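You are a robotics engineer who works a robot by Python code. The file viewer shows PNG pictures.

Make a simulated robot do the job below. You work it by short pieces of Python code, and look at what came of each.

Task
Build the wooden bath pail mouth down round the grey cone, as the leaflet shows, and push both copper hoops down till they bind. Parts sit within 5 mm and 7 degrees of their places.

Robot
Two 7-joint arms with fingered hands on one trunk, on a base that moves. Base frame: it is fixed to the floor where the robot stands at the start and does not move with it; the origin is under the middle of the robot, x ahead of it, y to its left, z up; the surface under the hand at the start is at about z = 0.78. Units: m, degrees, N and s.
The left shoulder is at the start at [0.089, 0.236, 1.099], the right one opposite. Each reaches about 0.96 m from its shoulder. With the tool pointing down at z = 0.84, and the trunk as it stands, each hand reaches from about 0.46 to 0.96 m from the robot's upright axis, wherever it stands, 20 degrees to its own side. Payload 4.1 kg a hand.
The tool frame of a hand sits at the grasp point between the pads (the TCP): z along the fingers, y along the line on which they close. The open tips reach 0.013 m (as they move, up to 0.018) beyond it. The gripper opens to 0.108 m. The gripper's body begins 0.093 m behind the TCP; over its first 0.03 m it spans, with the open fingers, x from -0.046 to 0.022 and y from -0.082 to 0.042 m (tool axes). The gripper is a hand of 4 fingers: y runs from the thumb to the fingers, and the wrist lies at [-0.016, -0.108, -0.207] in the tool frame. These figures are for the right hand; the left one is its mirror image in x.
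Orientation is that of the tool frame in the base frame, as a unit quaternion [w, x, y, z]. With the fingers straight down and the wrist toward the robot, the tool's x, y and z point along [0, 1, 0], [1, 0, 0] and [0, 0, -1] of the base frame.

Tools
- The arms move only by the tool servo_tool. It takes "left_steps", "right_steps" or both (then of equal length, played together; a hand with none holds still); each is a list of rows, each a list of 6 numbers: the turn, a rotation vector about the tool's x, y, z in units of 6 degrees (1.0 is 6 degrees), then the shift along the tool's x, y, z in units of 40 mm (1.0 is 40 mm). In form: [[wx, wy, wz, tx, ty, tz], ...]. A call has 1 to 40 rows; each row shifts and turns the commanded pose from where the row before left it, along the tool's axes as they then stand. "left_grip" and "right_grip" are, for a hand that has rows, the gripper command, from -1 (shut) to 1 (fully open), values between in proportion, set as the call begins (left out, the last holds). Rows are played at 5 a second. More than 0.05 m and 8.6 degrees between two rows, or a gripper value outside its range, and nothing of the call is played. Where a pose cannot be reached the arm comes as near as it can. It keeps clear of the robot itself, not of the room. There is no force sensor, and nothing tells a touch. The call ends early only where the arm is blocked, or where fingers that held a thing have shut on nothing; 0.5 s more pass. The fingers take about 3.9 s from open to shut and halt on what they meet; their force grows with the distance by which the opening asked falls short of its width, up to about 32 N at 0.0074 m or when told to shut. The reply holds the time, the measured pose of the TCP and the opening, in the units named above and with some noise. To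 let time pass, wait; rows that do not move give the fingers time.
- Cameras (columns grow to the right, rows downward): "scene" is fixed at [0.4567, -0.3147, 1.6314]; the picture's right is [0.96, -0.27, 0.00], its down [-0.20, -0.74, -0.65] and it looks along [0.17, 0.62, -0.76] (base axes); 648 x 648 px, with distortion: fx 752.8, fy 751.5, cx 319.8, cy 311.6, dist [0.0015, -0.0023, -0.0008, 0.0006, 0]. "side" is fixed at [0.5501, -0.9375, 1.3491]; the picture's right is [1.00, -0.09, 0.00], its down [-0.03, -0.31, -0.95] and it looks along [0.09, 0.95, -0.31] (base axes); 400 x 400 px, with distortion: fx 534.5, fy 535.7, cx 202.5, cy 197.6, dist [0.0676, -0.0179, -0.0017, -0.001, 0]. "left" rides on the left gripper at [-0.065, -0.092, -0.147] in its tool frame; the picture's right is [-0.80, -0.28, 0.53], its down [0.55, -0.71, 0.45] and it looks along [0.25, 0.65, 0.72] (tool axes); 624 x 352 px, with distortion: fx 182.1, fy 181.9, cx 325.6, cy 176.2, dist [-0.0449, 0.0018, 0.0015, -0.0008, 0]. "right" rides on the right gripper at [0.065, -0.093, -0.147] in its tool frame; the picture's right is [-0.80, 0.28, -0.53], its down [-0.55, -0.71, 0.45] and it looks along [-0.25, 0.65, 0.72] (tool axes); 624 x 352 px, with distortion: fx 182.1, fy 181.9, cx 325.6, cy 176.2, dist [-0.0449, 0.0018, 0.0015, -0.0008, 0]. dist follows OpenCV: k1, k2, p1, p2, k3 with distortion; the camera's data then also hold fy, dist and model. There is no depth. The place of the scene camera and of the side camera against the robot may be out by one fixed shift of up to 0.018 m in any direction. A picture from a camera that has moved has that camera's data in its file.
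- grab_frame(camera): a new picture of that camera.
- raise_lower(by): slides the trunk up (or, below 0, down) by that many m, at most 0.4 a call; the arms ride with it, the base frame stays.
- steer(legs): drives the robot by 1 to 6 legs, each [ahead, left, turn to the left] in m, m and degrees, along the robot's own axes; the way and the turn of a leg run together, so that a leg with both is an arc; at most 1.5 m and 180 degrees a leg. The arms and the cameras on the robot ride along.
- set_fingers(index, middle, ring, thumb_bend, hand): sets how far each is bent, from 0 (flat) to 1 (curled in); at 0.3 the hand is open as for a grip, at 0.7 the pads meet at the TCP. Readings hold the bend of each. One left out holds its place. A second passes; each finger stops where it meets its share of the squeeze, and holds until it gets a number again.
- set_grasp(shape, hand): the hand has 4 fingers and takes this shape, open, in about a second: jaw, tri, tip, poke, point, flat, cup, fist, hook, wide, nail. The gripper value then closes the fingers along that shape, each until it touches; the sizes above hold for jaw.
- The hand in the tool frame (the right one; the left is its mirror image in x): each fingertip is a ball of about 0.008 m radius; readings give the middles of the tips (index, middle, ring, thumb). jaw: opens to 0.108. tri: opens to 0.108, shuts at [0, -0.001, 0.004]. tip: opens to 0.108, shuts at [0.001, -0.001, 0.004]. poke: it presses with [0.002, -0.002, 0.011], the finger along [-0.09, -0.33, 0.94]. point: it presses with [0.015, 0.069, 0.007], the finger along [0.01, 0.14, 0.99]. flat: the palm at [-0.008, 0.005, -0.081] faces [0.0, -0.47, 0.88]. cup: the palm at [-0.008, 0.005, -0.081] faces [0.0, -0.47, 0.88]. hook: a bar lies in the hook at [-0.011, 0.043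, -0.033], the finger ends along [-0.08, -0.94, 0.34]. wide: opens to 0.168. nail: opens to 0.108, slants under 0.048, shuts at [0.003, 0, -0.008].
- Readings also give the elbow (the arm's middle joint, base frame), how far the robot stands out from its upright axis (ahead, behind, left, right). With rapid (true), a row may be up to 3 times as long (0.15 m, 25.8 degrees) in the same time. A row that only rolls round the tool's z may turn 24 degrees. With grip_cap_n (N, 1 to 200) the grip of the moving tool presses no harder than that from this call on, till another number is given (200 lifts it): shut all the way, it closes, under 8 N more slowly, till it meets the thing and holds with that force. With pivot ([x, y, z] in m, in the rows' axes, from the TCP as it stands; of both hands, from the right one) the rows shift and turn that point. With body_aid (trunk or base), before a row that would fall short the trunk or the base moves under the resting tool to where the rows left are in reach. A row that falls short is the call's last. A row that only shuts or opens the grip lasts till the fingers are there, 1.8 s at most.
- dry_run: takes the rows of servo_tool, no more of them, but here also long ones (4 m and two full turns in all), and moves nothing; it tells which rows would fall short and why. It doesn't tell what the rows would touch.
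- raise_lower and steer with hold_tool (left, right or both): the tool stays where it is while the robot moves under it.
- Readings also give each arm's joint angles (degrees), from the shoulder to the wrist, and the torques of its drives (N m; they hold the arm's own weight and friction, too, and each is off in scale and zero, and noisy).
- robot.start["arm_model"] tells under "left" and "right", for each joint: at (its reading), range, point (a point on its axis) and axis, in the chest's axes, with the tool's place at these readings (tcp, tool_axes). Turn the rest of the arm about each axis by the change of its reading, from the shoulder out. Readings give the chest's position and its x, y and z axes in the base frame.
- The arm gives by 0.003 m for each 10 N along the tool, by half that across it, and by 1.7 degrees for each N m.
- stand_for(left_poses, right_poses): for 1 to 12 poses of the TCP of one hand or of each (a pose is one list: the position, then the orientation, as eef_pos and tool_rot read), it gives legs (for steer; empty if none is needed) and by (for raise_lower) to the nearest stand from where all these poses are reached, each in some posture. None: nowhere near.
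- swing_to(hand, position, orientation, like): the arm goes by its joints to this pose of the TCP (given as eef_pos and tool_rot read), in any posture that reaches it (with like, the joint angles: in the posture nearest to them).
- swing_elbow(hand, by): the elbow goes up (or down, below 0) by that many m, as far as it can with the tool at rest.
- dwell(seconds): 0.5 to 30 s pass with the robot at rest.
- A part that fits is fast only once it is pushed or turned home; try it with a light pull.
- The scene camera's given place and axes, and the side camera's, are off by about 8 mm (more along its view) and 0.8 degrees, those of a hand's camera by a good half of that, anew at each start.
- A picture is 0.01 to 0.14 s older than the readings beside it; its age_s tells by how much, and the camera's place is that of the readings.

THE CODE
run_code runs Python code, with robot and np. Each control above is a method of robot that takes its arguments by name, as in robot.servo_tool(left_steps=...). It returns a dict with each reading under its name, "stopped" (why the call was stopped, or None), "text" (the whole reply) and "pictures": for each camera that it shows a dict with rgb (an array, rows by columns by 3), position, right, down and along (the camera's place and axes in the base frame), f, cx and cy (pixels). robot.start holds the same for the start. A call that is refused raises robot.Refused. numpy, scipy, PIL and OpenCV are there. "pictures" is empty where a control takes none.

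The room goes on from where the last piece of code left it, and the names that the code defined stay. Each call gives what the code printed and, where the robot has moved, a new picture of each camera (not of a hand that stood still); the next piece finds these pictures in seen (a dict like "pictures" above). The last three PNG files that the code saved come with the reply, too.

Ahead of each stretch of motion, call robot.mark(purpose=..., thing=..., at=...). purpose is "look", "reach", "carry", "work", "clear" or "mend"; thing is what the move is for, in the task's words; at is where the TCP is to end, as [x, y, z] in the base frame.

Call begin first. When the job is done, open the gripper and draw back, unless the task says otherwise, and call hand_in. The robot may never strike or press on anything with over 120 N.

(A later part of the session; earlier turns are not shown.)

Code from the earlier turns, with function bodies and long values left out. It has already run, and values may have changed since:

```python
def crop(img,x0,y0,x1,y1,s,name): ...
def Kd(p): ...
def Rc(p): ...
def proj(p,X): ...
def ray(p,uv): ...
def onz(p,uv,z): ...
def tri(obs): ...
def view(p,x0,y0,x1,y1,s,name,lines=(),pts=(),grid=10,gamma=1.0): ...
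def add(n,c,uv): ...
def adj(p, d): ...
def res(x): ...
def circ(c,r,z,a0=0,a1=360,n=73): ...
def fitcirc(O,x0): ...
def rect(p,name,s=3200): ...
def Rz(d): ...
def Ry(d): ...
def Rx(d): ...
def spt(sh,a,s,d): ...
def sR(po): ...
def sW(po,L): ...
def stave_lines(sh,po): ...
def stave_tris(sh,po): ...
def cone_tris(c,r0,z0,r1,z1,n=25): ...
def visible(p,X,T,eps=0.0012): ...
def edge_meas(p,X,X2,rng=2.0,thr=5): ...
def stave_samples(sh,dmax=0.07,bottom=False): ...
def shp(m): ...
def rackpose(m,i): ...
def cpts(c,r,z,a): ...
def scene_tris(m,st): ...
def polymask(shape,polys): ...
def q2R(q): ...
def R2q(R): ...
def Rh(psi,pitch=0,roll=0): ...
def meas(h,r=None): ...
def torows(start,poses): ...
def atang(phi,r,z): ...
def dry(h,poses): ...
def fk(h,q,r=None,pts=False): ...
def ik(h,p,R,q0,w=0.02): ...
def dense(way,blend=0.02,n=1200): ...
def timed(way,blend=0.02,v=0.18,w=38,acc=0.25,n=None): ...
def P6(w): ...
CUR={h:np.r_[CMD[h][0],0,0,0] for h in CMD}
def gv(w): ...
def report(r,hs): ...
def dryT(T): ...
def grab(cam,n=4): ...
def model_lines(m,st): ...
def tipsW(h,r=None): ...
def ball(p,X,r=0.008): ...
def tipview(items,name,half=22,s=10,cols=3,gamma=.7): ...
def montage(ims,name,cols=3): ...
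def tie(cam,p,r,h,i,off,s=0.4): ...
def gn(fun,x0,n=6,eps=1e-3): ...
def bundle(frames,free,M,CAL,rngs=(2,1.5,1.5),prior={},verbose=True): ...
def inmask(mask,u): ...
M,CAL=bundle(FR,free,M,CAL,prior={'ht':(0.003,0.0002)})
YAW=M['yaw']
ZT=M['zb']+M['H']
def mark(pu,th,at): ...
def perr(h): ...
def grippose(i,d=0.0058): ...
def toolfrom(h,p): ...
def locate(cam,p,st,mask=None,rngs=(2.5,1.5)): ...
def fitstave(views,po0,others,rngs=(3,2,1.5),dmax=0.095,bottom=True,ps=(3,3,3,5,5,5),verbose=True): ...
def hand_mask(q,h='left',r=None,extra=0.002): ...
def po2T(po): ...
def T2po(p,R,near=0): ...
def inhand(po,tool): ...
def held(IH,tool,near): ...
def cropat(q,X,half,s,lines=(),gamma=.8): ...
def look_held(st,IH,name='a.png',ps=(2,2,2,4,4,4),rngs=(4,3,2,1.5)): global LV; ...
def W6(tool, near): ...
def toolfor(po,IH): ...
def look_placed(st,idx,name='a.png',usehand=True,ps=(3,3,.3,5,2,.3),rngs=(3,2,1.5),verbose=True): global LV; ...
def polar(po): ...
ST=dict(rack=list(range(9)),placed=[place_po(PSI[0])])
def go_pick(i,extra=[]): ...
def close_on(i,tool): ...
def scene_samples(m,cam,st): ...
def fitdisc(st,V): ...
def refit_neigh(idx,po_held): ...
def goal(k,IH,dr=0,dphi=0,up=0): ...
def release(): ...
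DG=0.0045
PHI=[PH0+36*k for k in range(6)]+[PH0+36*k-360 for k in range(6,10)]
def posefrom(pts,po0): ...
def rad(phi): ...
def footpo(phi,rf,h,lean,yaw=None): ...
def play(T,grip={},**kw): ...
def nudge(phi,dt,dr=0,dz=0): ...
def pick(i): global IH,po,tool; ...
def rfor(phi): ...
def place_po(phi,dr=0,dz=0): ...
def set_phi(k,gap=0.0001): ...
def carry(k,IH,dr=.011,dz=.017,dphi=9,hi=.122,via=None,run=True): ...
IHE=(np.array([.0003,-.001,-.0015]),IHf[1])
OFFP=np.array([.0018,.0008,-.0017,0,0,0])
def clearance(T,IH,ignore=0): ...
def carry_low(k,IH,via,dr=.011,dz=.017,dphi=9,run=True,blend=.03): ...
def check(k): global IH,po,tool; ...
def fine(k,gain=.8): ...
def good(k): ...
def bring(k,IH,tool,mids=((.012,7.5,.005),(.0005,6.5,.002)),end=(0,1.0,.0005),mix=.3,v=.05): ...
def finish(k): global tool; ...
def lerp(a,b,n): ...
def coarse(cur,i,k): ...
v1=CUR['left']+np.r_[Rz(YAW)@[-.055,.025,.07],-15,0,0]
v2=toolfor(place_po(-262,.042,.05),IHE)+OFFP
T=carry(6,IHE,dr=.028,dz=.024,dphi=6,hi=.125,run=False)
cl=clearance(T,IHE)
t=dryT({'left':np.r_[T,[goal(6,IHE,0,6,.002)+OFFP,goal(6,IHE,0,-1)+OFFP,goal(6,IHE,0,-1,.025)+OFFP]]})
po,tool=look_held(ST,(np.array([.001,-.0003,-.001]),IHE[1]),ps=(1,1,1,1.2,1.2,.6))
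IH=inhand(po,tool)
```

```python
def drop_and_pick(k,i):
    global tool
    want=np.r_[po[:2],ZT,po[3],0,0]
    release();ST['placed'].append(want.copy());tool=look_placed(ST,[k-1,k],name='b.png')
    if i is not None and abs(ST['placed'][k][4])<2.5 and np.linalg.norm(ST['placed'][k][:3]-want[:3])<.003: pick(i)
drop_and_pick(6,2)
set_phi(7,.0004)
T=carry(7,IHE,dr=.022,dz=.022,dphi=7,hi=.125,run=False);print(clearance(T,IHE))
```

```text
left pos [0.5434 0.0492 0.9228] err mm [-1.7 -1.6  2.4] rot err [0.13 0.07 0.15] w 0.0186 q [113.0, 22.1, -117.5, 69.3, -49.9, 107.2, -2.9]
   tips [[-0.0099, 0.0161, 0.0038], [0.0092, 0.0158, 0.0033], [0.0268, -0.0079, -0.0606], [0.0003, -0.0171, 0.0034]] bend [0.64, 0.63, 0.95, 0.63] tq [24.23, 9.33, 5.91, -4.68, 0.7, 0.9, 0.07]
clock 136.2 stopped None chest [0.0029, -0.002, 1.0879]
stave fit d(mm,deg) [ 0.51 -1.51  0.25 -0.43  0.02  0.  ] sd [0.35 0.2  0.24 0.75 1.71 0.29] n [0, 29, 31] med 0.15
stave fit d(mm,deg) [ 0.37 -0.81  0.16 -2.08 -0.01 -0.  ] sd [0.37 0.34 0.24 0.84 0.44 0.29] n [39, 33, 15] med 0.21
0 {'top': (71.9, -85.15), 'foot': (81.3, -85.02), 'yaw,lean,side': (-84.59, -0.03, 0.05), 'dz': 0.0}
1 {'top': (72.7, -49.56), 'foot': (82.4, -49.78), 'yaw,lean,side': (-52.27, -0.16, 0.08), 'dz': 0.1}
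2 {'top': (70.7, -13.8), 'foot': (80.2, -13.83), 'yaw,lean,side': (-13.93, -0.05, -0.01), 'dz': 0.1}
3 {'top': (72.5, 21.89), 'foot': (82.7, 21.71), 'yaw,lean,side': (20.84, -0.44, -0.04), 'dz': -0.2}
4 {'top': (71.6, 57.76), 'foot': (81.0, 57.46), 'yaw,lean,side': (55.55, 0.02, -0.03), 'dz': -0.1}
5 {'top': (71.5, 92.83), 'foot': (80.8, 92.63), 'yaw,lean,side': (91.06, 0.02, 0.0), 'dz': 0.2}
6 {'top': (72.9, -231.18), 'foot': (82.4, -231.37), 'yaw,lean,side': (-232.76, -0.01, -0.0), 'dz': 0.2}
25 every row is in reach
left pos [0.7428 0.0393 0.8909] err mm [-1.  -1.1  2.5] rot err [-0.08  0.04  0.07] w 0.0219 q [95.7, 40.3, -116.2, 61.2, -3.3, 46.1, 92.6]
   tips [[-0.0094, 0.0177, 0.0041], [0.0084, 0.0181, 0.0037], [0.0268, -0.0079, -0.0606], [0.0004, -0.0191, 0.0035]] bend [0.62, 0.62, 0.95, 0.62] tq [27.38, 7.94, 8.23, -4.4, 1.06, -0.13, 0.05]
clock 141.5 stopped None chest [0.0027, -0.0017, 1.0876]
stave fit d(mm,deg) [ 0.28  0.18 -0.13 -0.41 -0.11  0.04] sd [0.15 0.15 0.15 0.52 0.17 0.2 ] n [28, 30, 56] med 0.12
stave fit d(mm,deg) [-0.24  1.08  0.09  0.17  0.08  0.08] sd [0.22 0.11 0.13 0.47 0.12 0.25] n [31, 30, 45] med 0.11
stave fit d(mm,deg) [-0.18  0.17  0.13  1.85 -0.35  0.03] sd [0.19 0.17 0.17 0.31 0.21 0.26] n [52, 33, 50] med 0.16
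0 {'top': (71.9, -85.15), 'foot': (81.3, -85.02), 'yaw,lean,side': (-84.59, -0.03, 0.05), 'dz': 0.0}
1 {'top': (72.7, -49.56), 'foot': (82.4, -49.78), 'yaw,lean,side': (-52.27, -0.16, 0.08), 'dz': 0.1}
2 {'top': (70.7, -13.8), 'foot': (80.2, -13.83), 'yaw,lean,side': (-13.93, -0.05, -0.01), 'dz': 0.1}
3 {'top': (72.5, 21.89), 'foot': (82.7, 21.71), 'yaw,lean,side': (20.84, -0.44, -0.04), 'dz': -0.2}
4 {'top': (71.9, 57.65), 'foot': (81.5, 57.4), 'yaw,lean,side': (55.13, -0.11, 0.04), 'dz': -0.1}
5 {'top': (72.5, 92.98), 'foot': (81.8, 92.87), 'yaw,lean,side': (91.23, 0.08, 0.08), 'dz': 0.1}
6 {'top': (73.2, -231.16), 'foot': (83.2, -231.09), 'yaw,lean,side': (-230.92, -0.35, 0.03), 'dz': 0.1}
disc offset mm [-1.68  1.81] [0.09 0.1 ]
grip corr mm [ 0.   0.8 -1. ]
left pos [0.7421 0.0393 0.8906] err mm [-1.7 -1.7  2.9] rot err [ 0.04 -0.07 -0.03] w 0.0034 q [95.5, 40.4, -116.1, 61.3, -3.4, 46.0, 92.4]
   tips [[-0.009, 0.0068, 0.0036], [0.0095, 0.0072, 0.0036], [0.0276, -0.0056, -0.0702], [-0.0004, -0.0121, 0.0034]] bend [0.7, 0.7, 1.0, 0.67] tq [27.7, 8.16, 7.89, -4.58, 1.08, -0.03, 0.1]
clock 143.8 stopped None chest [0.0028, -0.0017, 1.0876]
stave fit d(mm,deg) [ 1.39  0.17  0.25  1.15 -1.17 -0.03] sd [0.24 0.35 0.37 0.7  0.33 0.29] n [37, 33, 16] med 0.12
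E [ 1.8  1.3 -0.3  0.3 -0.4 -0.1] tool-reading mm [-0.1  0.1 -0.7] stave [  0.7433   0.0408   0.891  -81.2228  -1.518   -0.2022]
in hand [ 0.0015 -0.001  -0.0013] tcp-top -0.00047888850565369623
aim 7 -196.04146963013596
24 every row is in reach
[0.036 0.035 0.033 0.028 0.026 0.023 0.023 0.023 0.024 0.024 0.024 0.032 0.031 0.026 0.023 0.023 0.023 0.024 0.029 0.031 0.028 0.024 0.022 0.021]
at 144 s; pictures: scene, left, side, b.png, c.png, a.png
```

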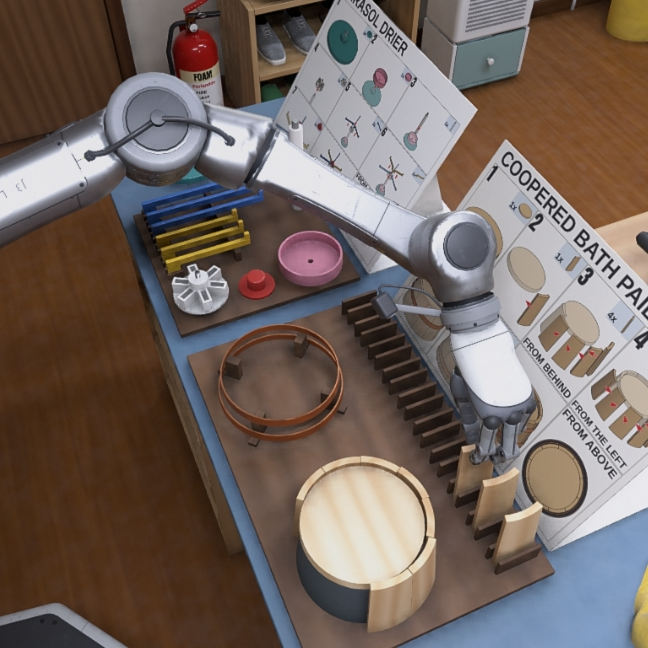

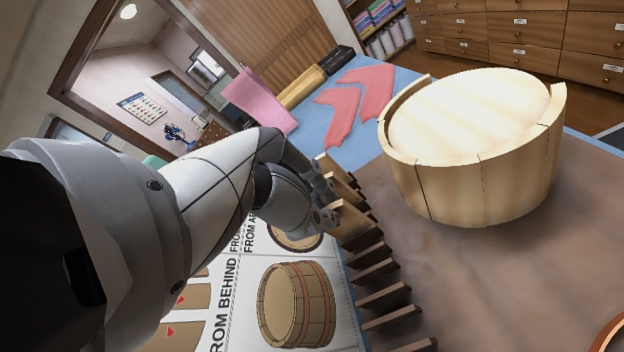

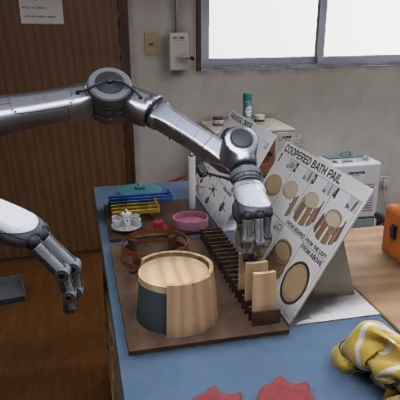

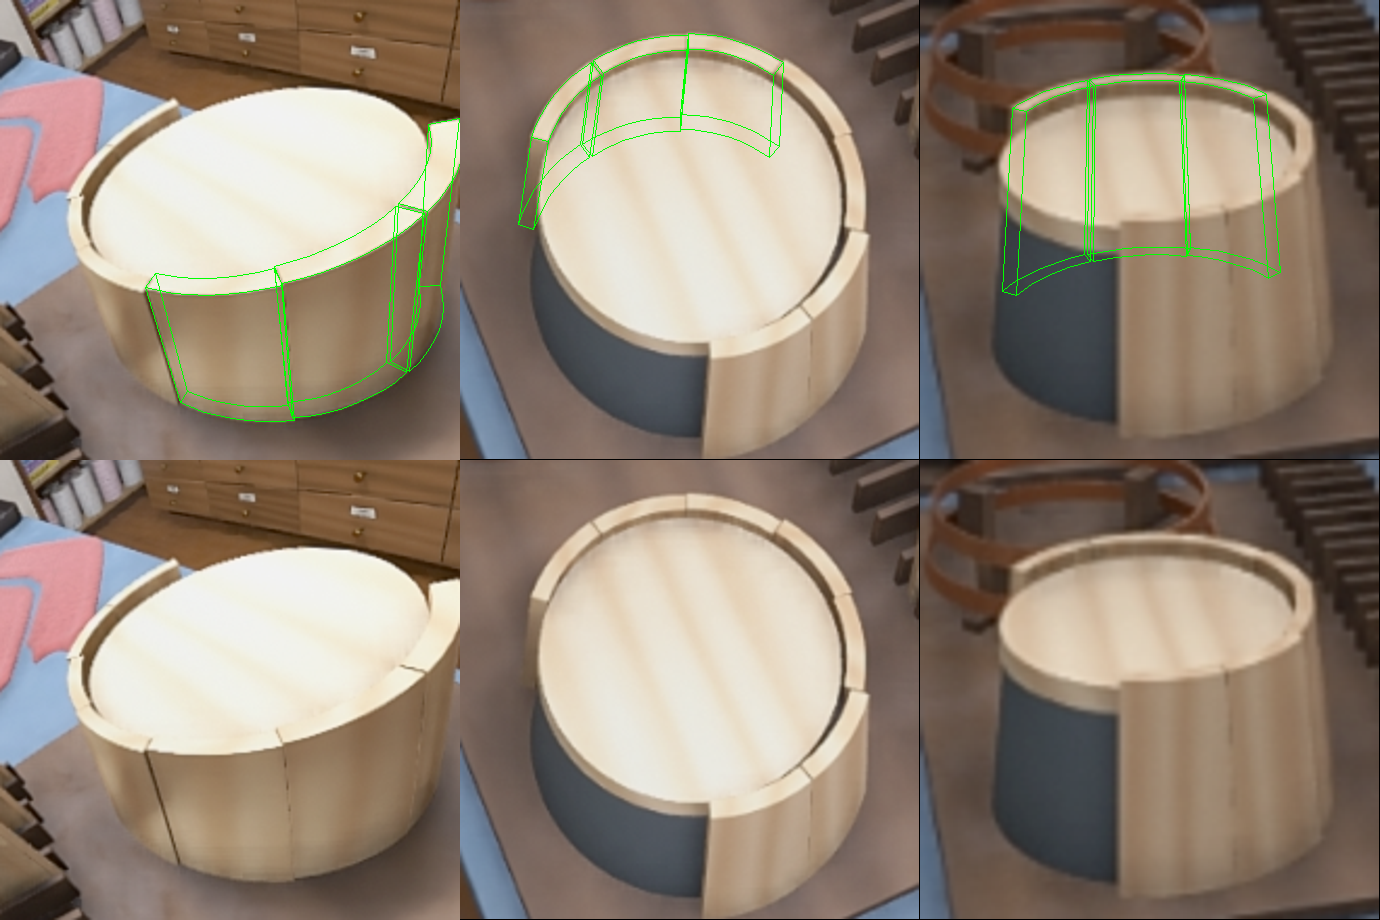

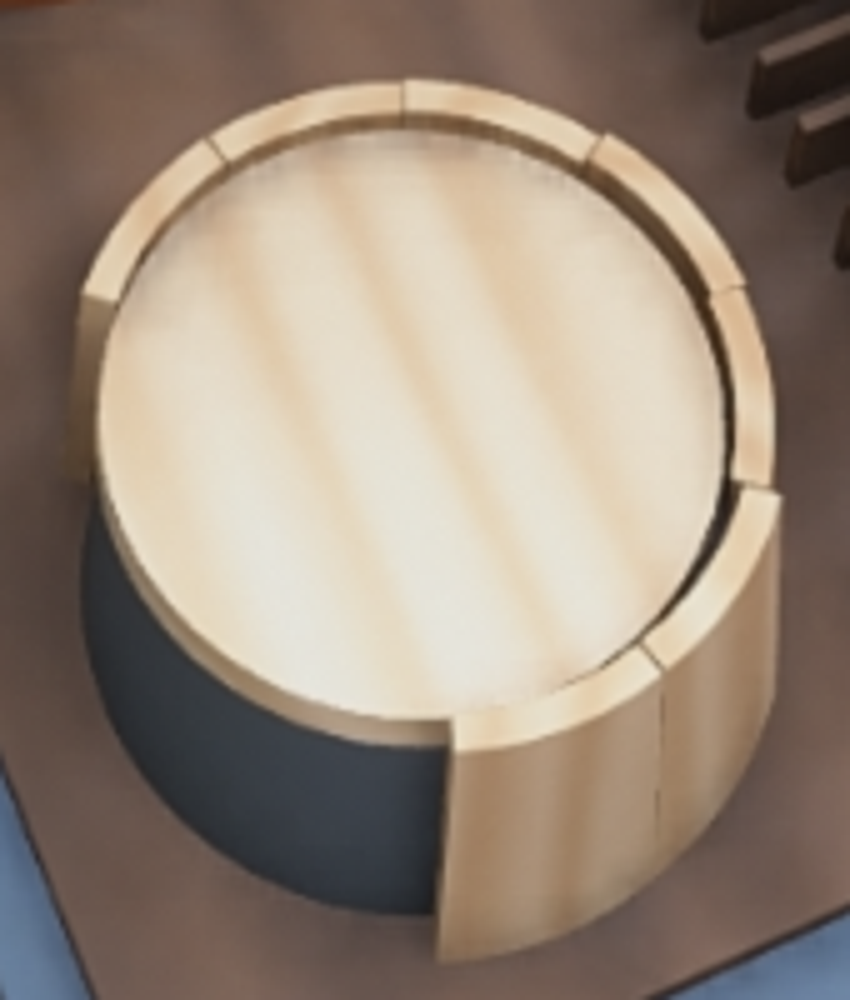

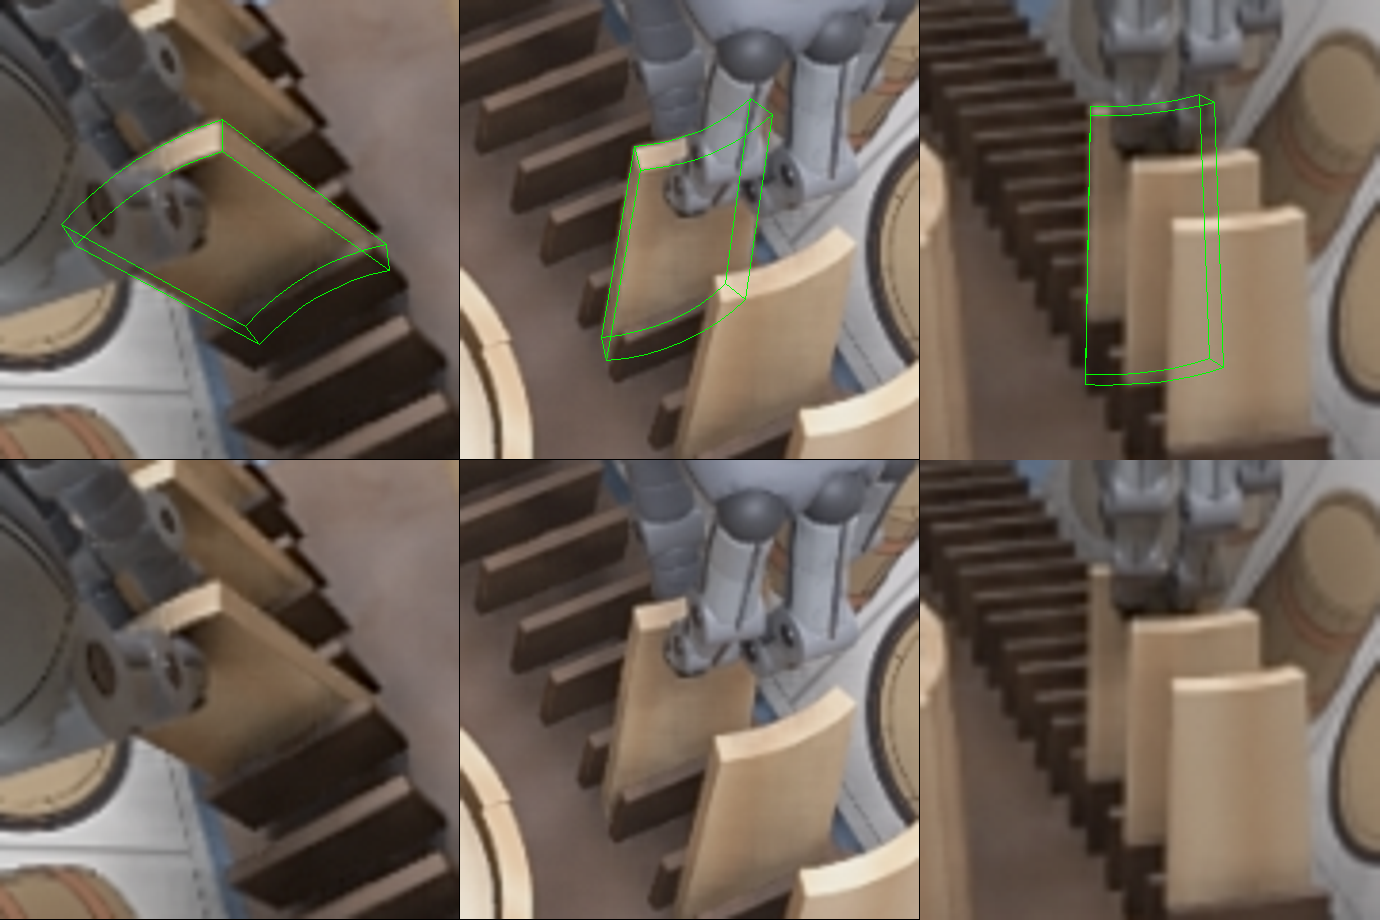

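```python
IH1=(np.array([.0013,-.001,-.0013]),IHE[1])
r=carry(7,IH1,dr=.022,dz=.022,dphi=7,hi=.125)
po,tool=look_held(ST,IH1,ps=(1,1,1,1.2,1.2,.6),name='b.png');IH=inhand(po,tool);print(IH[0],polar(po),PHI[7]+7)
if abs(po[4])<1.8 and abs(po[5])<1 and np.linalg.norm(IH[0]-IH1[0])<.002:
    r=bring(7,IH,tool,mids=((.012,6.5,.005),(.001,5.5,.002)),end=(0,.3,0));check(7)
```

```text
24 every row is in reach
left pos [0.4954 0.0069 0.9122] err mm [ 0.4 -0.4  2. ] rot err [-0.13  0.53  0.33] w 0.0031 q [104.3, 27.6, -109.9, 72.7, -30.7, 98.2, 39.5]
   tips [[-0.0095, 0.0083, 0.0037], [0.0094, 0.0066, 0.0042], [0.0285, -0.0052, -0.0703], [-0.0004, -0.0121, 0.0034]] bend [0.7, 0.7, 1.0, 0.67] tq [25.65, 8.99, 8.01, -3.14, 1.16, 0.61, 0.11]
clock 149.1 stopped None chest [0.004, -0.002, 1.0877]
stave fit d(mm,deg) [-0.54 -0.05  0.33  1.23  0.56  0.08] sd [0.27 0.27 0.49 0.46 0.19 0.34] n [35, 38, 44] med 0.2
E [ 0.2  0.6 -1.   0.3 -0.   0. ] tool-reading mm [ 0.6 -1.2  1.2] stave [   0.4964    0.0042    0.9148 -187.4352    0.1537    0.0497]
[ 0.0014 -0.0004 -0.0016] {'top': (93.2, -188.76), 'foot': (102.3, -188.59), 'yaw,lean,side': (-187.44, 0.15, 0.05), 'dz': 23.8} -189.04146963013596
left pos [0.5168 0.0121 0.901 ] err mm [-0.6 -0.7  3.1] rot err [0.17 0.26 0.02] w 0.0035 q [103.7, 23.9, -110.8, 66.2, -35.2, 103.9, 30.6]
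   tips [[-0.0095, 0.0083, 0.0037], [0.0094, 0.0066, 0.0042], [0.0285, -0.0052, -0.0703], [-0.0005, -0.0119, 0.0026]] bend [0.7, 0.7, 1.0, 0.67] tq [25.63, 8.65, 7.15, -3.78, 1.08, 0.77, 0.14]
clock 151.0 stopped None chest [0.004, -0.0022, 1.0877]
stave fit d(mm,deg) [ 0.48 -0.07  0.25 -0.03  1.15 -0.02] sd [0.28 0.3  0.44 0.5  0.21 0.36] n [16, 38, 30] med 0.19
E [ 0.9 -0.8 -0.8 -0.3 -0.2 -0.1] tool-reading mm [-0.4 -0.6  0.5] stave [   0.517     0.0098    0.9032 -196.0524    1.1968   -0.1044]
[ 0.0014 -0.0009 -0.0019] {'top': (74.2, -195.51), 'foot': (81.5, -195.69), 'yaw,lean,side': (-196.05, 1.2, -0.1), 'dz': 12.1} aim -196.04 73.7 tcp over ZREL 0.0012
at 151 s; pictures: scene, left, side, b.png, a.png
```

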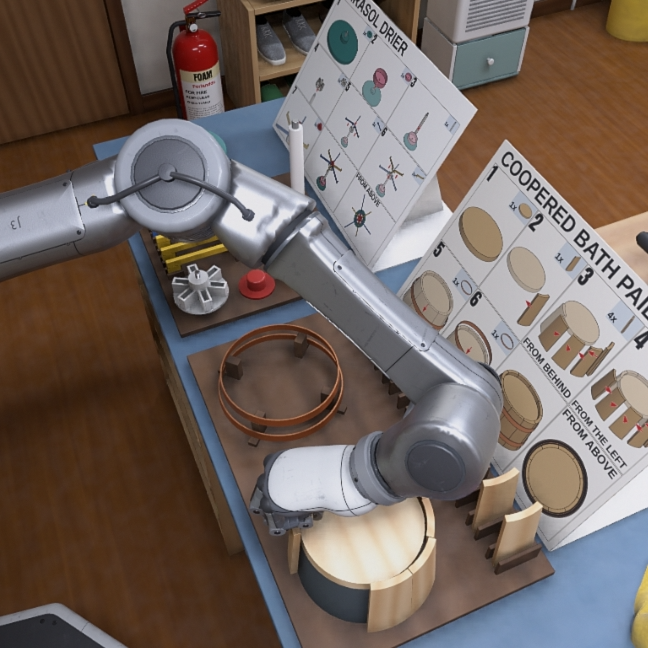

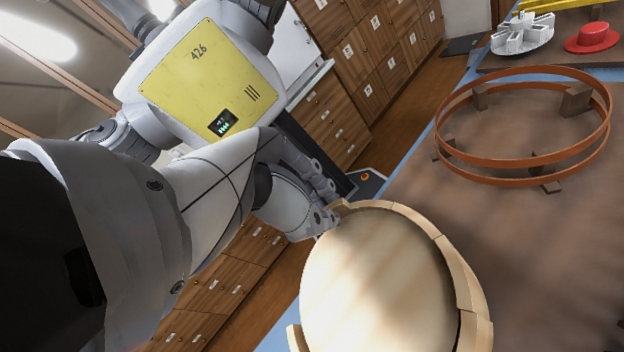

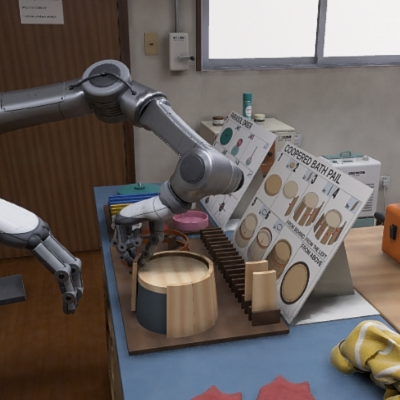

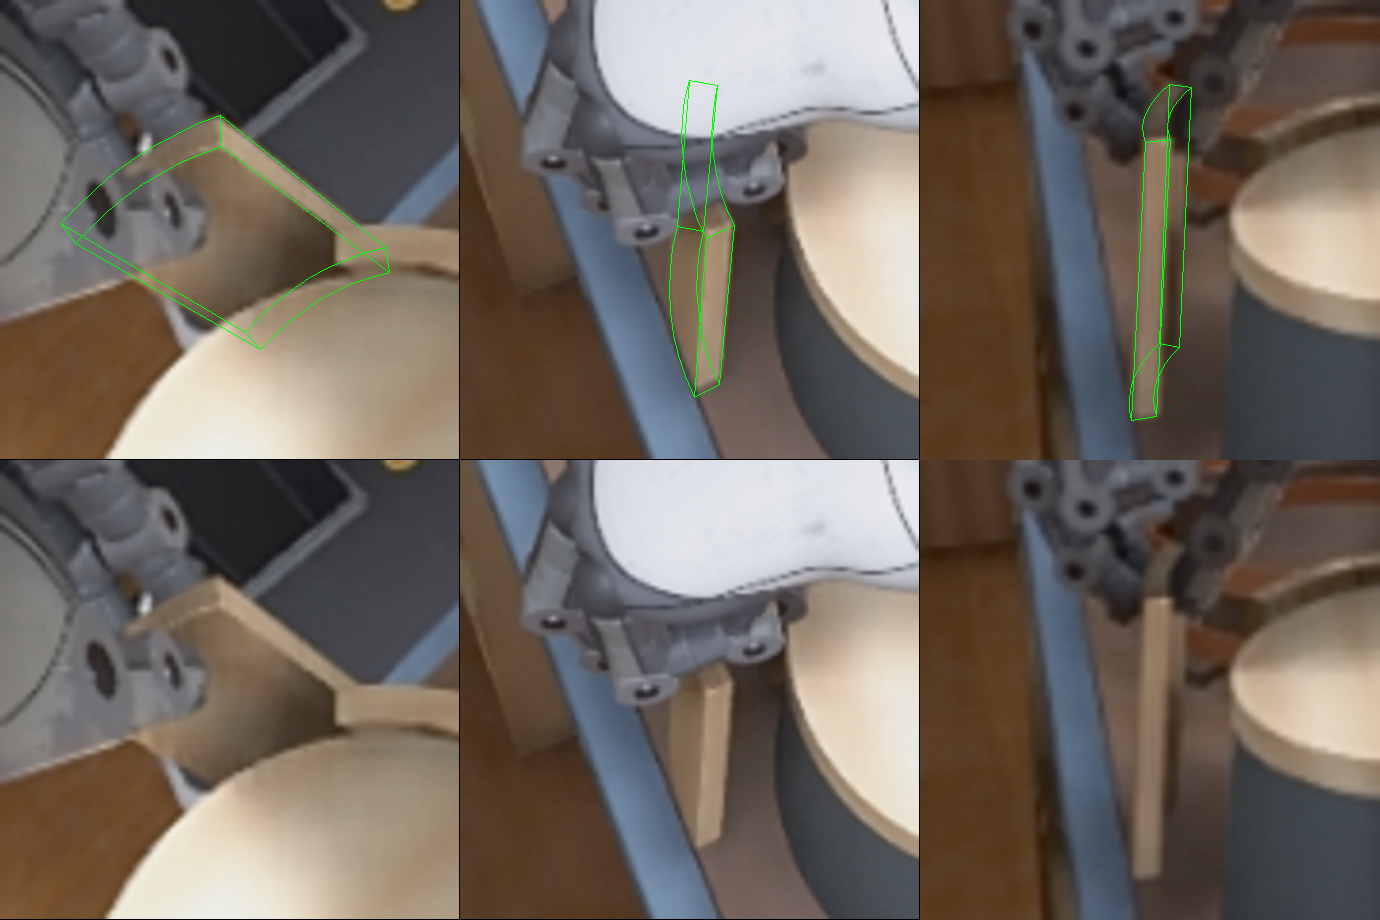

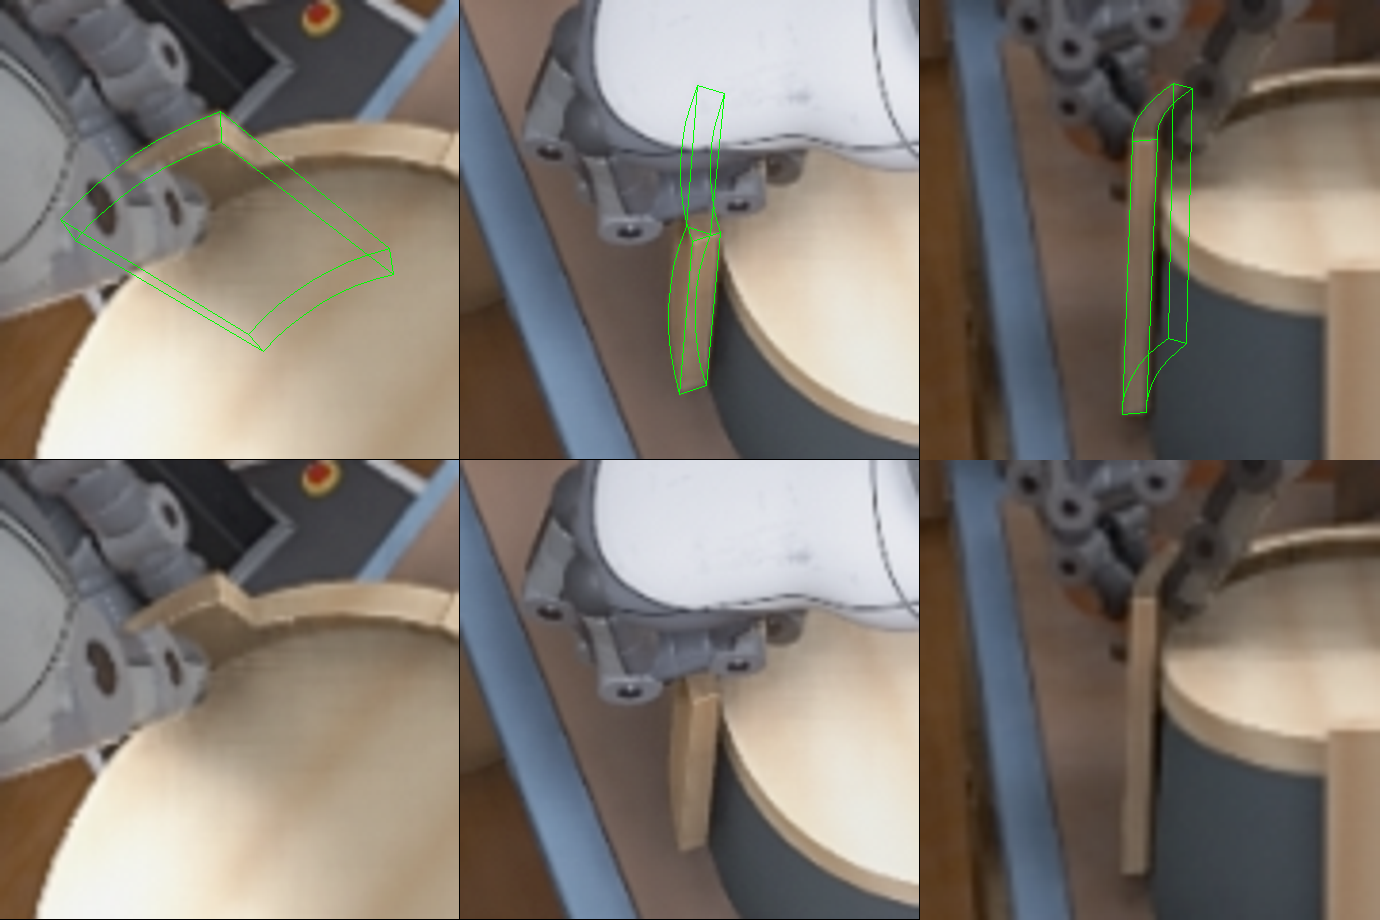

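```python
e=CUR['left']+np.r_[rad(PHI[7]+90)*-.0004+rad(PHI[7])*-.0004+[0,0,-.0014],-.2,-.8,0];play({'left':[(CUR['left']+e)/2,e]});check(7)
if good(7):
    drop_and_pick(7,1);set_phi(8,.0002)
    T=carry(8,IH1,dr=.022,dz=.022,dphi=7,hi=.125,run=False);print(clearance(T,IH1))
```

```text
left pos [0.5177 0.0121 0.9001] err mm [-0.2 -1.   3.6] rot err [ 0.13 -0.04 -0.2 ] w 0.0037 q [103.4, 23.5, -110.9, 65.4, -35.3, 104.7, 29.9]
   tips [[-0.0098, 0.0068, 0.0041], [0.0094, 0.0066, 0.0042], [0.0285, -0.0052, -0.0703], [-0.0005, -0.0119, 0.0026]] bend [0.7, 0.7, 1.0, 0.67] tq [25.58, 9.02, 7.27, -3.16, 1.02, 0.71, 0.14]
clock 151.9 stopped None chest [0.004, -0.0023, 1.0877]
stave fit d(mm,deg) [ 0.39  0.14 -0.03 -0.17  0.39 -0.04] sd [0.3  0.35 0.45 0.49 0.21 0.36] n [15, 39, 31] med 0.19
E [ 1.   1.  -1.9  0.5 -0.2  0.1] tool-reading mm [-0.3 -0.5 -0.3] stave [   0.518     0.0101    0.9012 -196.6571   -0.0594   -0.2707]
[ 0.0012 -0.0008 -0.0016] {'top': (73.4, -195.94), 'foot': (82.9, -196.35), 'yaw,lean,side': (-196.66, -0.06, -0.27), 'dz': 10.2} aim -196.04 73.7 tcp over ZREL -0.0001
left pos [0.5183 0.0114 0.92  ] err mm [ 0.4 -1.7  1.5] rot err [ 0.12 -0.03 -0.29] w 0.0193 q [104.9, 24.3, -110.1, 65.8, -34.6, 106.2, 30.5]
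   tips [[-0.0099, 0.0156, 0.0039], [0.0088, 0.0172, 0.0037], [0.0278, -0.0081, -0.0602], [-0.0005, -0.0175, 0.0027]] bend [0.63, 0.64, 0.95, 0.63] tq [25.54, 9.53, 7.39, -3.38, 1.1, 0.69, 0.11]
clock 154.7 stopped None chest [0.004, -0.0022, 1.0877]
stave fit d(mm,deg) [ 1.07 -0.11  0.15 -2.24 -0.16  0.  ] sd [0.32 0.26 0.26 0.75 0.65 0.29] n [3, 17, 33] med 0.17
stave fit d(mm,deg) [ 0.17 -0.64  0.03 -0.21  1.28  0.04] sd [0.21 0.4  0.26 0.51 0.22 0.28] n [49, 54, 14] med 0.2
0 {'top': (71.9, -85.15), 'foot': (81.3, -85.02), 'yaw,lean,side': (-84.59, -0.03, 0.05), 'dz': 0.0}
1 {'top': (72.7, -49.56), 'foot': (82.4, -49.78), 'yaw,lean,side': (-52.27, -0.16, 0.08), 'dz': 0.1}
2 {'top': (70.7, -13.8), 'foot': (80.2, -13.83), 'yaw,lean,side': (-13.93, -0.05, -0.01), 'dz': 0.1}
3 {'top': (72.5, 21.89), 'foot': (82.7, 21.71), 'yaw,lean,side': (20.84, -0.44, -0.04), 'dz': -0.2}
4 {'top': (71.9, 57.65), 'foot': (81.5, 57.4), 'yaw,lean,side': (55.13, -0.11, 0.04), 'dz': -0.1}
5 {'top': (72.5, 92.98), 'foot': (81.8, 92.87), 'yaw,lean,side': (91.23, 0.08, 0.08), 'dz': 0.1}
6 {'top': (72.4, -231.76), 'foot': (82.1, -231.92), 'yaw,lean,side': (-233.16, -0.16, 0.0), 'dz': 0.1}
7 {'top': (73.0, -195.5), 'foot': (80.2, -195.57), 'yaw,lean,side': (-196.87, 1.28, 0.04), 'dz': 0.0}
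21 every row is in reach
left pos [ 0.7491 -0.0036  0.8895] err mm [-0.8  0.6  1.1] rot err [0.25 0.18 0.06] w 0.0227 q [94.7, 35.1, -112.8, 56.1, -7.3, 46.3, 97.6]
   tips [[-0.0097, 0.0176, 0.0041], [0.0087, 0.0189, 0.0043], [0.0278, -0.0081, -0.0602], [0.0014, -0.019, 0.0032]] bend [0.62, 0.62, 0.95, 0.62] tq [27.67, 8.6, 7.86, -4.21, 1.09, -0.17, 0.06]
clock 159.4 stopped None chest [0.0043, -0.0017, 1.0881]
stave fit d(mm,deg) [ 0.   -0.17  0.16 -0.21  0.01 -0.02] sd [0.18 0.1  0.16 0.39 0.1  0.25] n [29, 29, 41] med 0.11
stave fit d(mm,deg) [-0.46  1.13  0.06 -0.35 -0.23 -0.02] sd [0.32 0.29 0.22 0.6  0.15 0.29] n [33, 29, 11] med 0.11
stave fit d(mm,deg) [-0.36  0.07 -0.09  1.83  0.83  0.03] sd [0.14 0.3  0.17 0.39 0.22 0.28] n [66, 56, 17] med 0.22
0 {'top': (71.9, -85.15), 'foot': (81.3, -85.02), 'yaw,lean,side': (-84.59, -0.03, 0.05), 'dz': 0.0}
1 {'top': (72.7, -49.56), 'foot': (82.4, -49.78), 'yaw,lean,side': (-52.27, -0.16, 0.08), 'dz': 0.1}
2 {'top': (70.7, -13.8), 'foot': (80.2, -13.83), 'yaw,lean,side': (-13.93, -0.05, -0.01), 'dz': 0.1}
3 {'top': (72.5, 21.89), 'foot': (82.7, 21.71), 'yaw,lean,side': (20.84, -0.44, -0.04), 'dz': -0.2}
4 {'top': (71.9, 57.65), 'foot': (81.5, 57.4), 'yaw,lean,side': (55.13, -0.11, 0.04), 'dz': -0.1}
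5 {'top': (72.4, 92.98), 'foot': (81.8, 92.73), 'yaw,lean,side': (91.02, 0.01, -0.02), 'dz': 0.2}
6 {'top': (73.6, -232.02), 'foot': (83.4, -232.23), 'yaw,lean,side': (-233.51, -0.23, -0.02), 'dz': 0.1}
7 {'top': (73.4, -195.47), 'foot': (81.3, -195.39), 'yaw,lean,side': (-195.04, 0.83, 0.03), 'dz': -0.1}
disc offset mm [-1.68  1.84] [0.09 0.11]
grip corr mm [-0.   0.   0.1]
left pos [ 0.7491 -0.0033  0.8895] err mm [-0.8  0.9  1.1] rot err [0.15 0.06 0.07] w 0.0016 q [94.7, 35.1, -112.7, 56.1, -7.3, 46.4, 97.5]
   tips [[-0.0105, 0.0078, 0.0051], [0.0102, 0.0095, 0.0049], [0.0265, -0.0057, -0.0715], [-0.001, -0.0112, 0.0026]] bend [0.69, 0.7, 1.0, 0.69] tq [28.45, 8.61, 7.61, -4.25, 1.03, -0.09, 0.08]
clock 161.7 stopped None chest [0.0042, -0.0016, 1.0881]
Traceback (most recent call last):
  File "code66", line 4, in <module>
    drop_and_pick(7,1);set_phi(8,.0002)
    ~~~~~~~~~~~~~^^^^^
  File "code64", line 6, in drop_and_pick
    if i is not None and abs(ST['placed'][k][4])<2.5 and np.linalg.norm(ST['placed'][k][:3]-want[:3])<.003: pick(i)
                                                                                                            ~~~~^^^
  File "code47", line 10, in pick
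    assert 0.002<r['left_width']<0.008
           ^^^^^^^^^^^^^^^^^^^^^^^^^^^
AssertionError
at 162 s; pictures: scene, left, side, a.png, b.png, c.png
```

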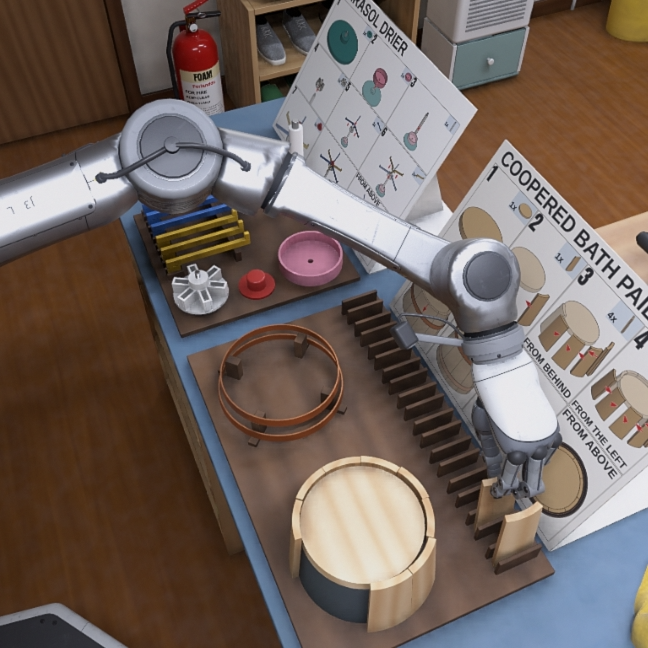

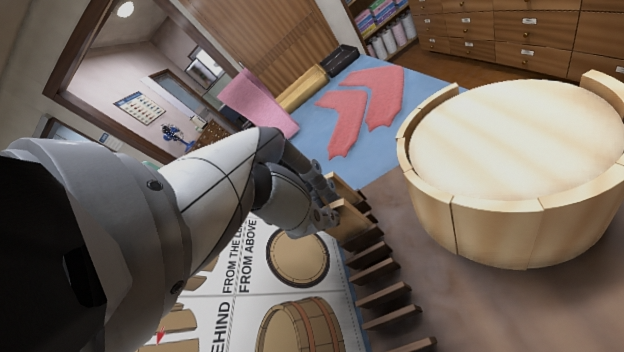

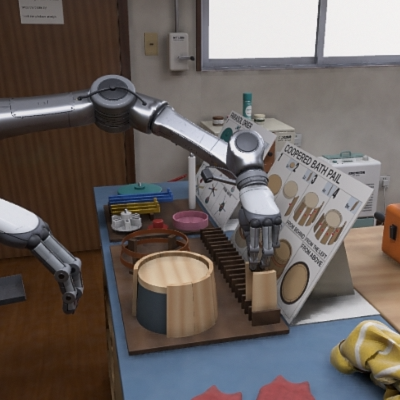

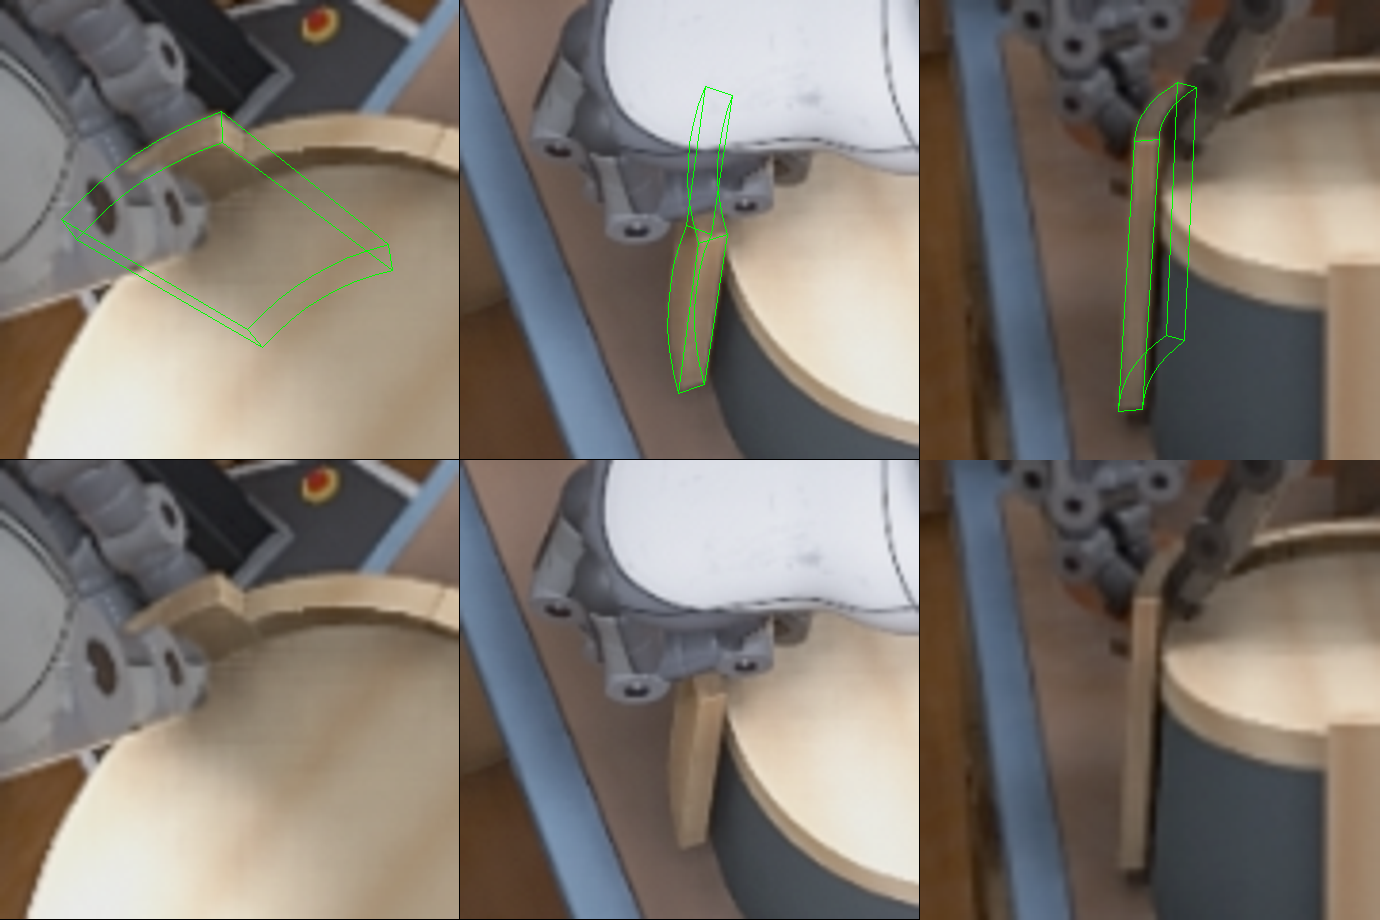

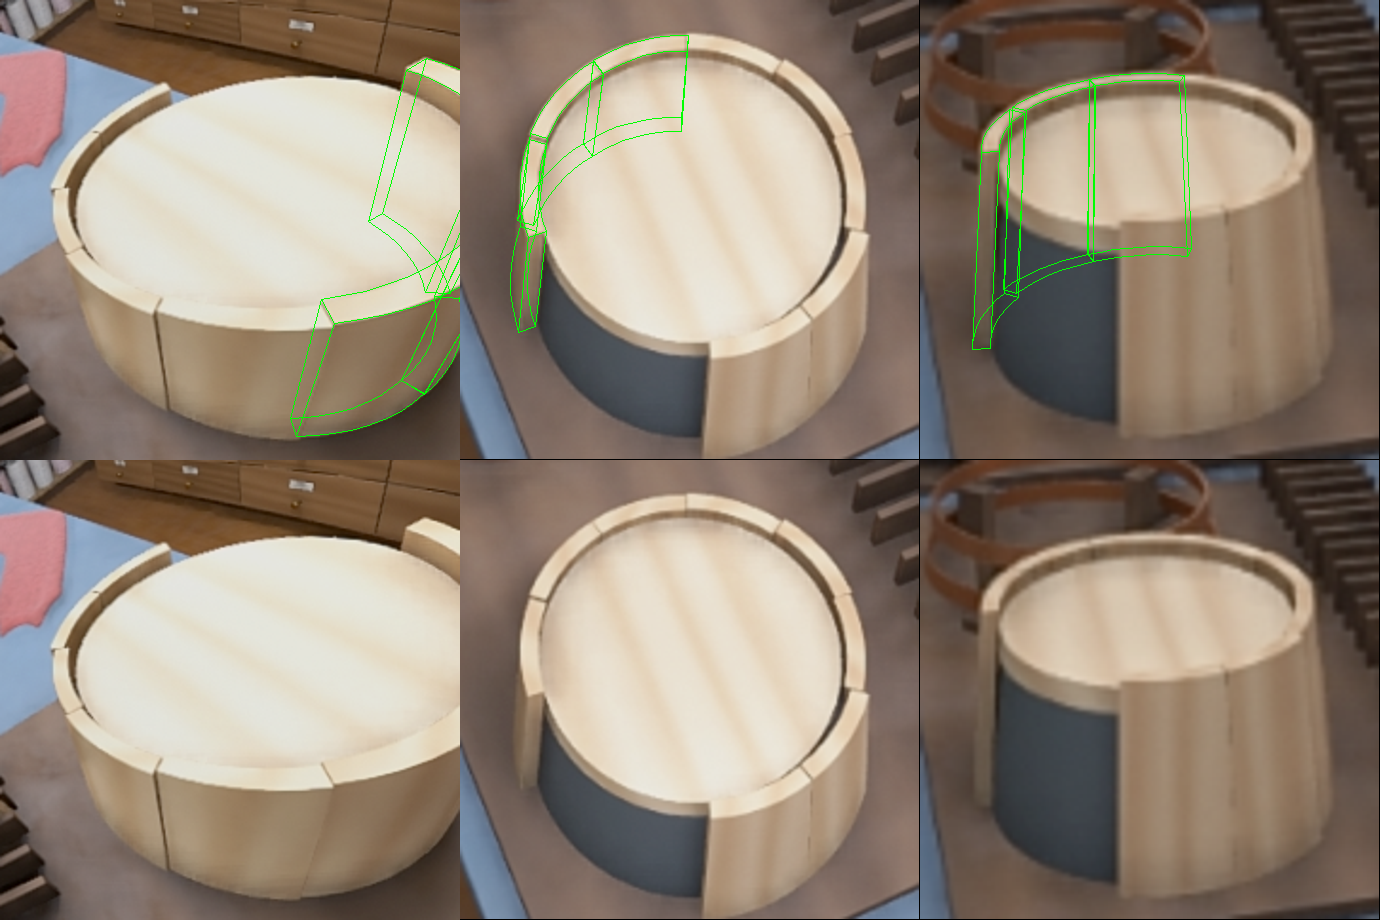

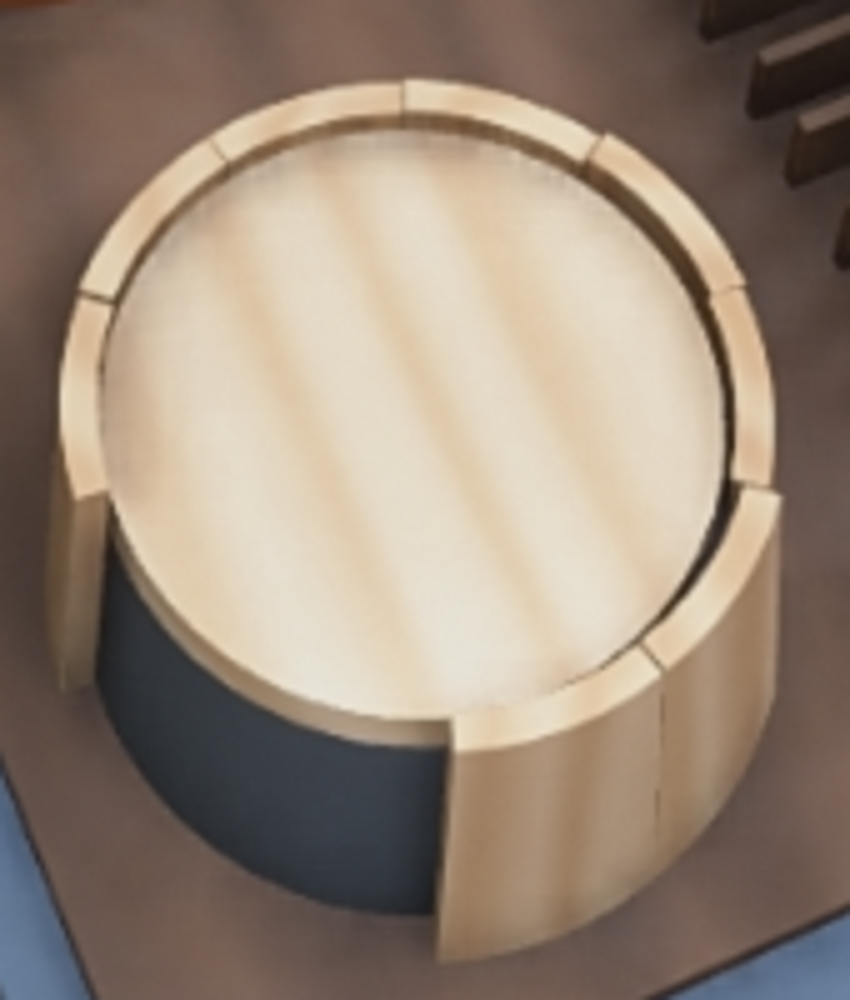

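```python
IH=inhand(rackpose(M,1),P6(grippose(1,DG)));IH=(IH[0]+[0,-.0018,0],IH[1])
po,tool=look_held(ST,IH,name='c.png');ih=inhand(po,tool)[0];print(ih,ST['rack']);assert -.004<ih[2]<0 and abs(ih[0])<.002
set_phi(8,-.0002);IH1=(np.array([ih[0],-.001,ih[2]]),IHE[1])
T=carry(8,IH1,dr=.022,dz=.022,dphi=7,hi=.125,run=False);assert clearance(T,IH1).min()>.015
r=carry(8,IH1,dr=.022,dz=.022,dphi=7,hi=.125)
po,tool=look_held(ST,IH1,ps=(1,1,1,1.2,1.2,.6),name='b.png');IH=inhand(po,tool);print(IH[0],polar(po),PHI[8]+7)
if abs(po[4])<1.8 and abs(po[5])<1 and np.linalg.norm(IH[0]-IH1[0])<.002:
    r=bring(8,IH,tool,mids=((.012,6.5,.005),(.001,5.5,.002)),end=(0,.2,-.0003));check(8)
```

```text
stave fit d(mm,deg) [ 0.23 -0.08  0.85  0.53 -0.85  2.05] sd [0.23 0.33 0.36 0.75 0.36 0.3 ] n [36, 33, 17] med 0.19
E [ 1.2  2.6 -0.7  0.5 -0.3 -0.5] tool-reading mm [-0.9 -2.8  0.6] stave [  0.7489  -0.0049   0.8918 -81.5564  -1.0245   1.7444]
[ 0.0008 -0.0009 -0.0019] [0]
aim 8 -160.40584319219562
19 every row is in reach
19 every row is in reach
left pos [ 0.5035 -0.0528  0.9115] err mm [-0.7 -1.4  1.9] rot err [-0.07  0.08  0.24] w 0.0018 q [100.8, 31.0, -106.5, 76.1, -20.9, 77.6, 66.4]
   tips [[-0.0096, 0.0079, 0.0048], [0.0105, 0.0079, 0.0042], [0.0269, -0.0046, -0.0714], [-0.001, -0.0112, 0.0026]] bend [0.69, 0.7, 1.0, 0.68] tq [25.49, 8.76, 8.91, -2.62, 1.28, 0.29, 0.11]
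clock 166.0 stopped None chest [0.004, -0.002, 1.0879]
stave fit d(mm,deg) [-0.55 -0.16  0.66 -0.43  1.08 -0.31] sd [0.39 0.47 0.55 0.63 0.35 0.38] n [25, 31, 45] med 0.5
E [ 0.6  0.2 -0.4  0.1 -0.2  0.1] tool-reading mm [ 1.7 -0.7 -0.8] stave [   0.5061   -0.0539    0.9131 -153.5066    1.0439   -0.4453]
[ 0.0007 -0.0003 -0.0025] {'top': (93.4, -151.98), 'foot': (100.9, -152.54), 'yaw,lean,side': (-153.51, 1.04, -0.45), 'dz': 22.0} -153.40584319219562
left pos [ 0.5184 -0.0338  0.901 ] err mm [-0.6 -1.2  2.6] rot err [-0.03  0.45  0.37] w 0.0007 q [99.1, 29.5, -106.9, 70.4, -22.3, 85.3, 59.1]
   tips [[-0.0103, 0.0083, 0.0056], [0.0105, 0.0079, 0.0042], [0.0269, -0.0046, -0.0714], [-0.001, -0.0112, 0.0026]] bend [0.69, 0.69, 1.0, 0.69] tq [26.22, 7.85, 8.4, -3.16, 1.31, 0.5, 0.1]
clock 167.9 stopped None chest [0.004, -0.0018, 1.0879]
stave fit d(mm,deg) [-0.23 -0.31 -0.62 -0.54  0.34  0.29] sd [0.35 0.45 0.5  0.51 0.29 0.34] n [12, 31, 43] med 0.33
E [ 0.8  0.5 -0.8  0.3 -0.2  0.2] tool-reading mm [ 0.1 -0.   0.3] stave [   0.5192   -0.0345    0.903  -160.7039   -0.0478    0.1834]
[ 0.0009 -0.0001 -0.0018] {'top': (73.5, -160.53), 'foot': (83.0, -160.33), 'yaw,lean,side': (-160.7, -0.05, 0.18), 'dz': 12.0} aim -160.41 72.9 tcp over ZREL 0.0011
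at 168 s; pictures: scene, left, side, c.png, b.png, a.png
```

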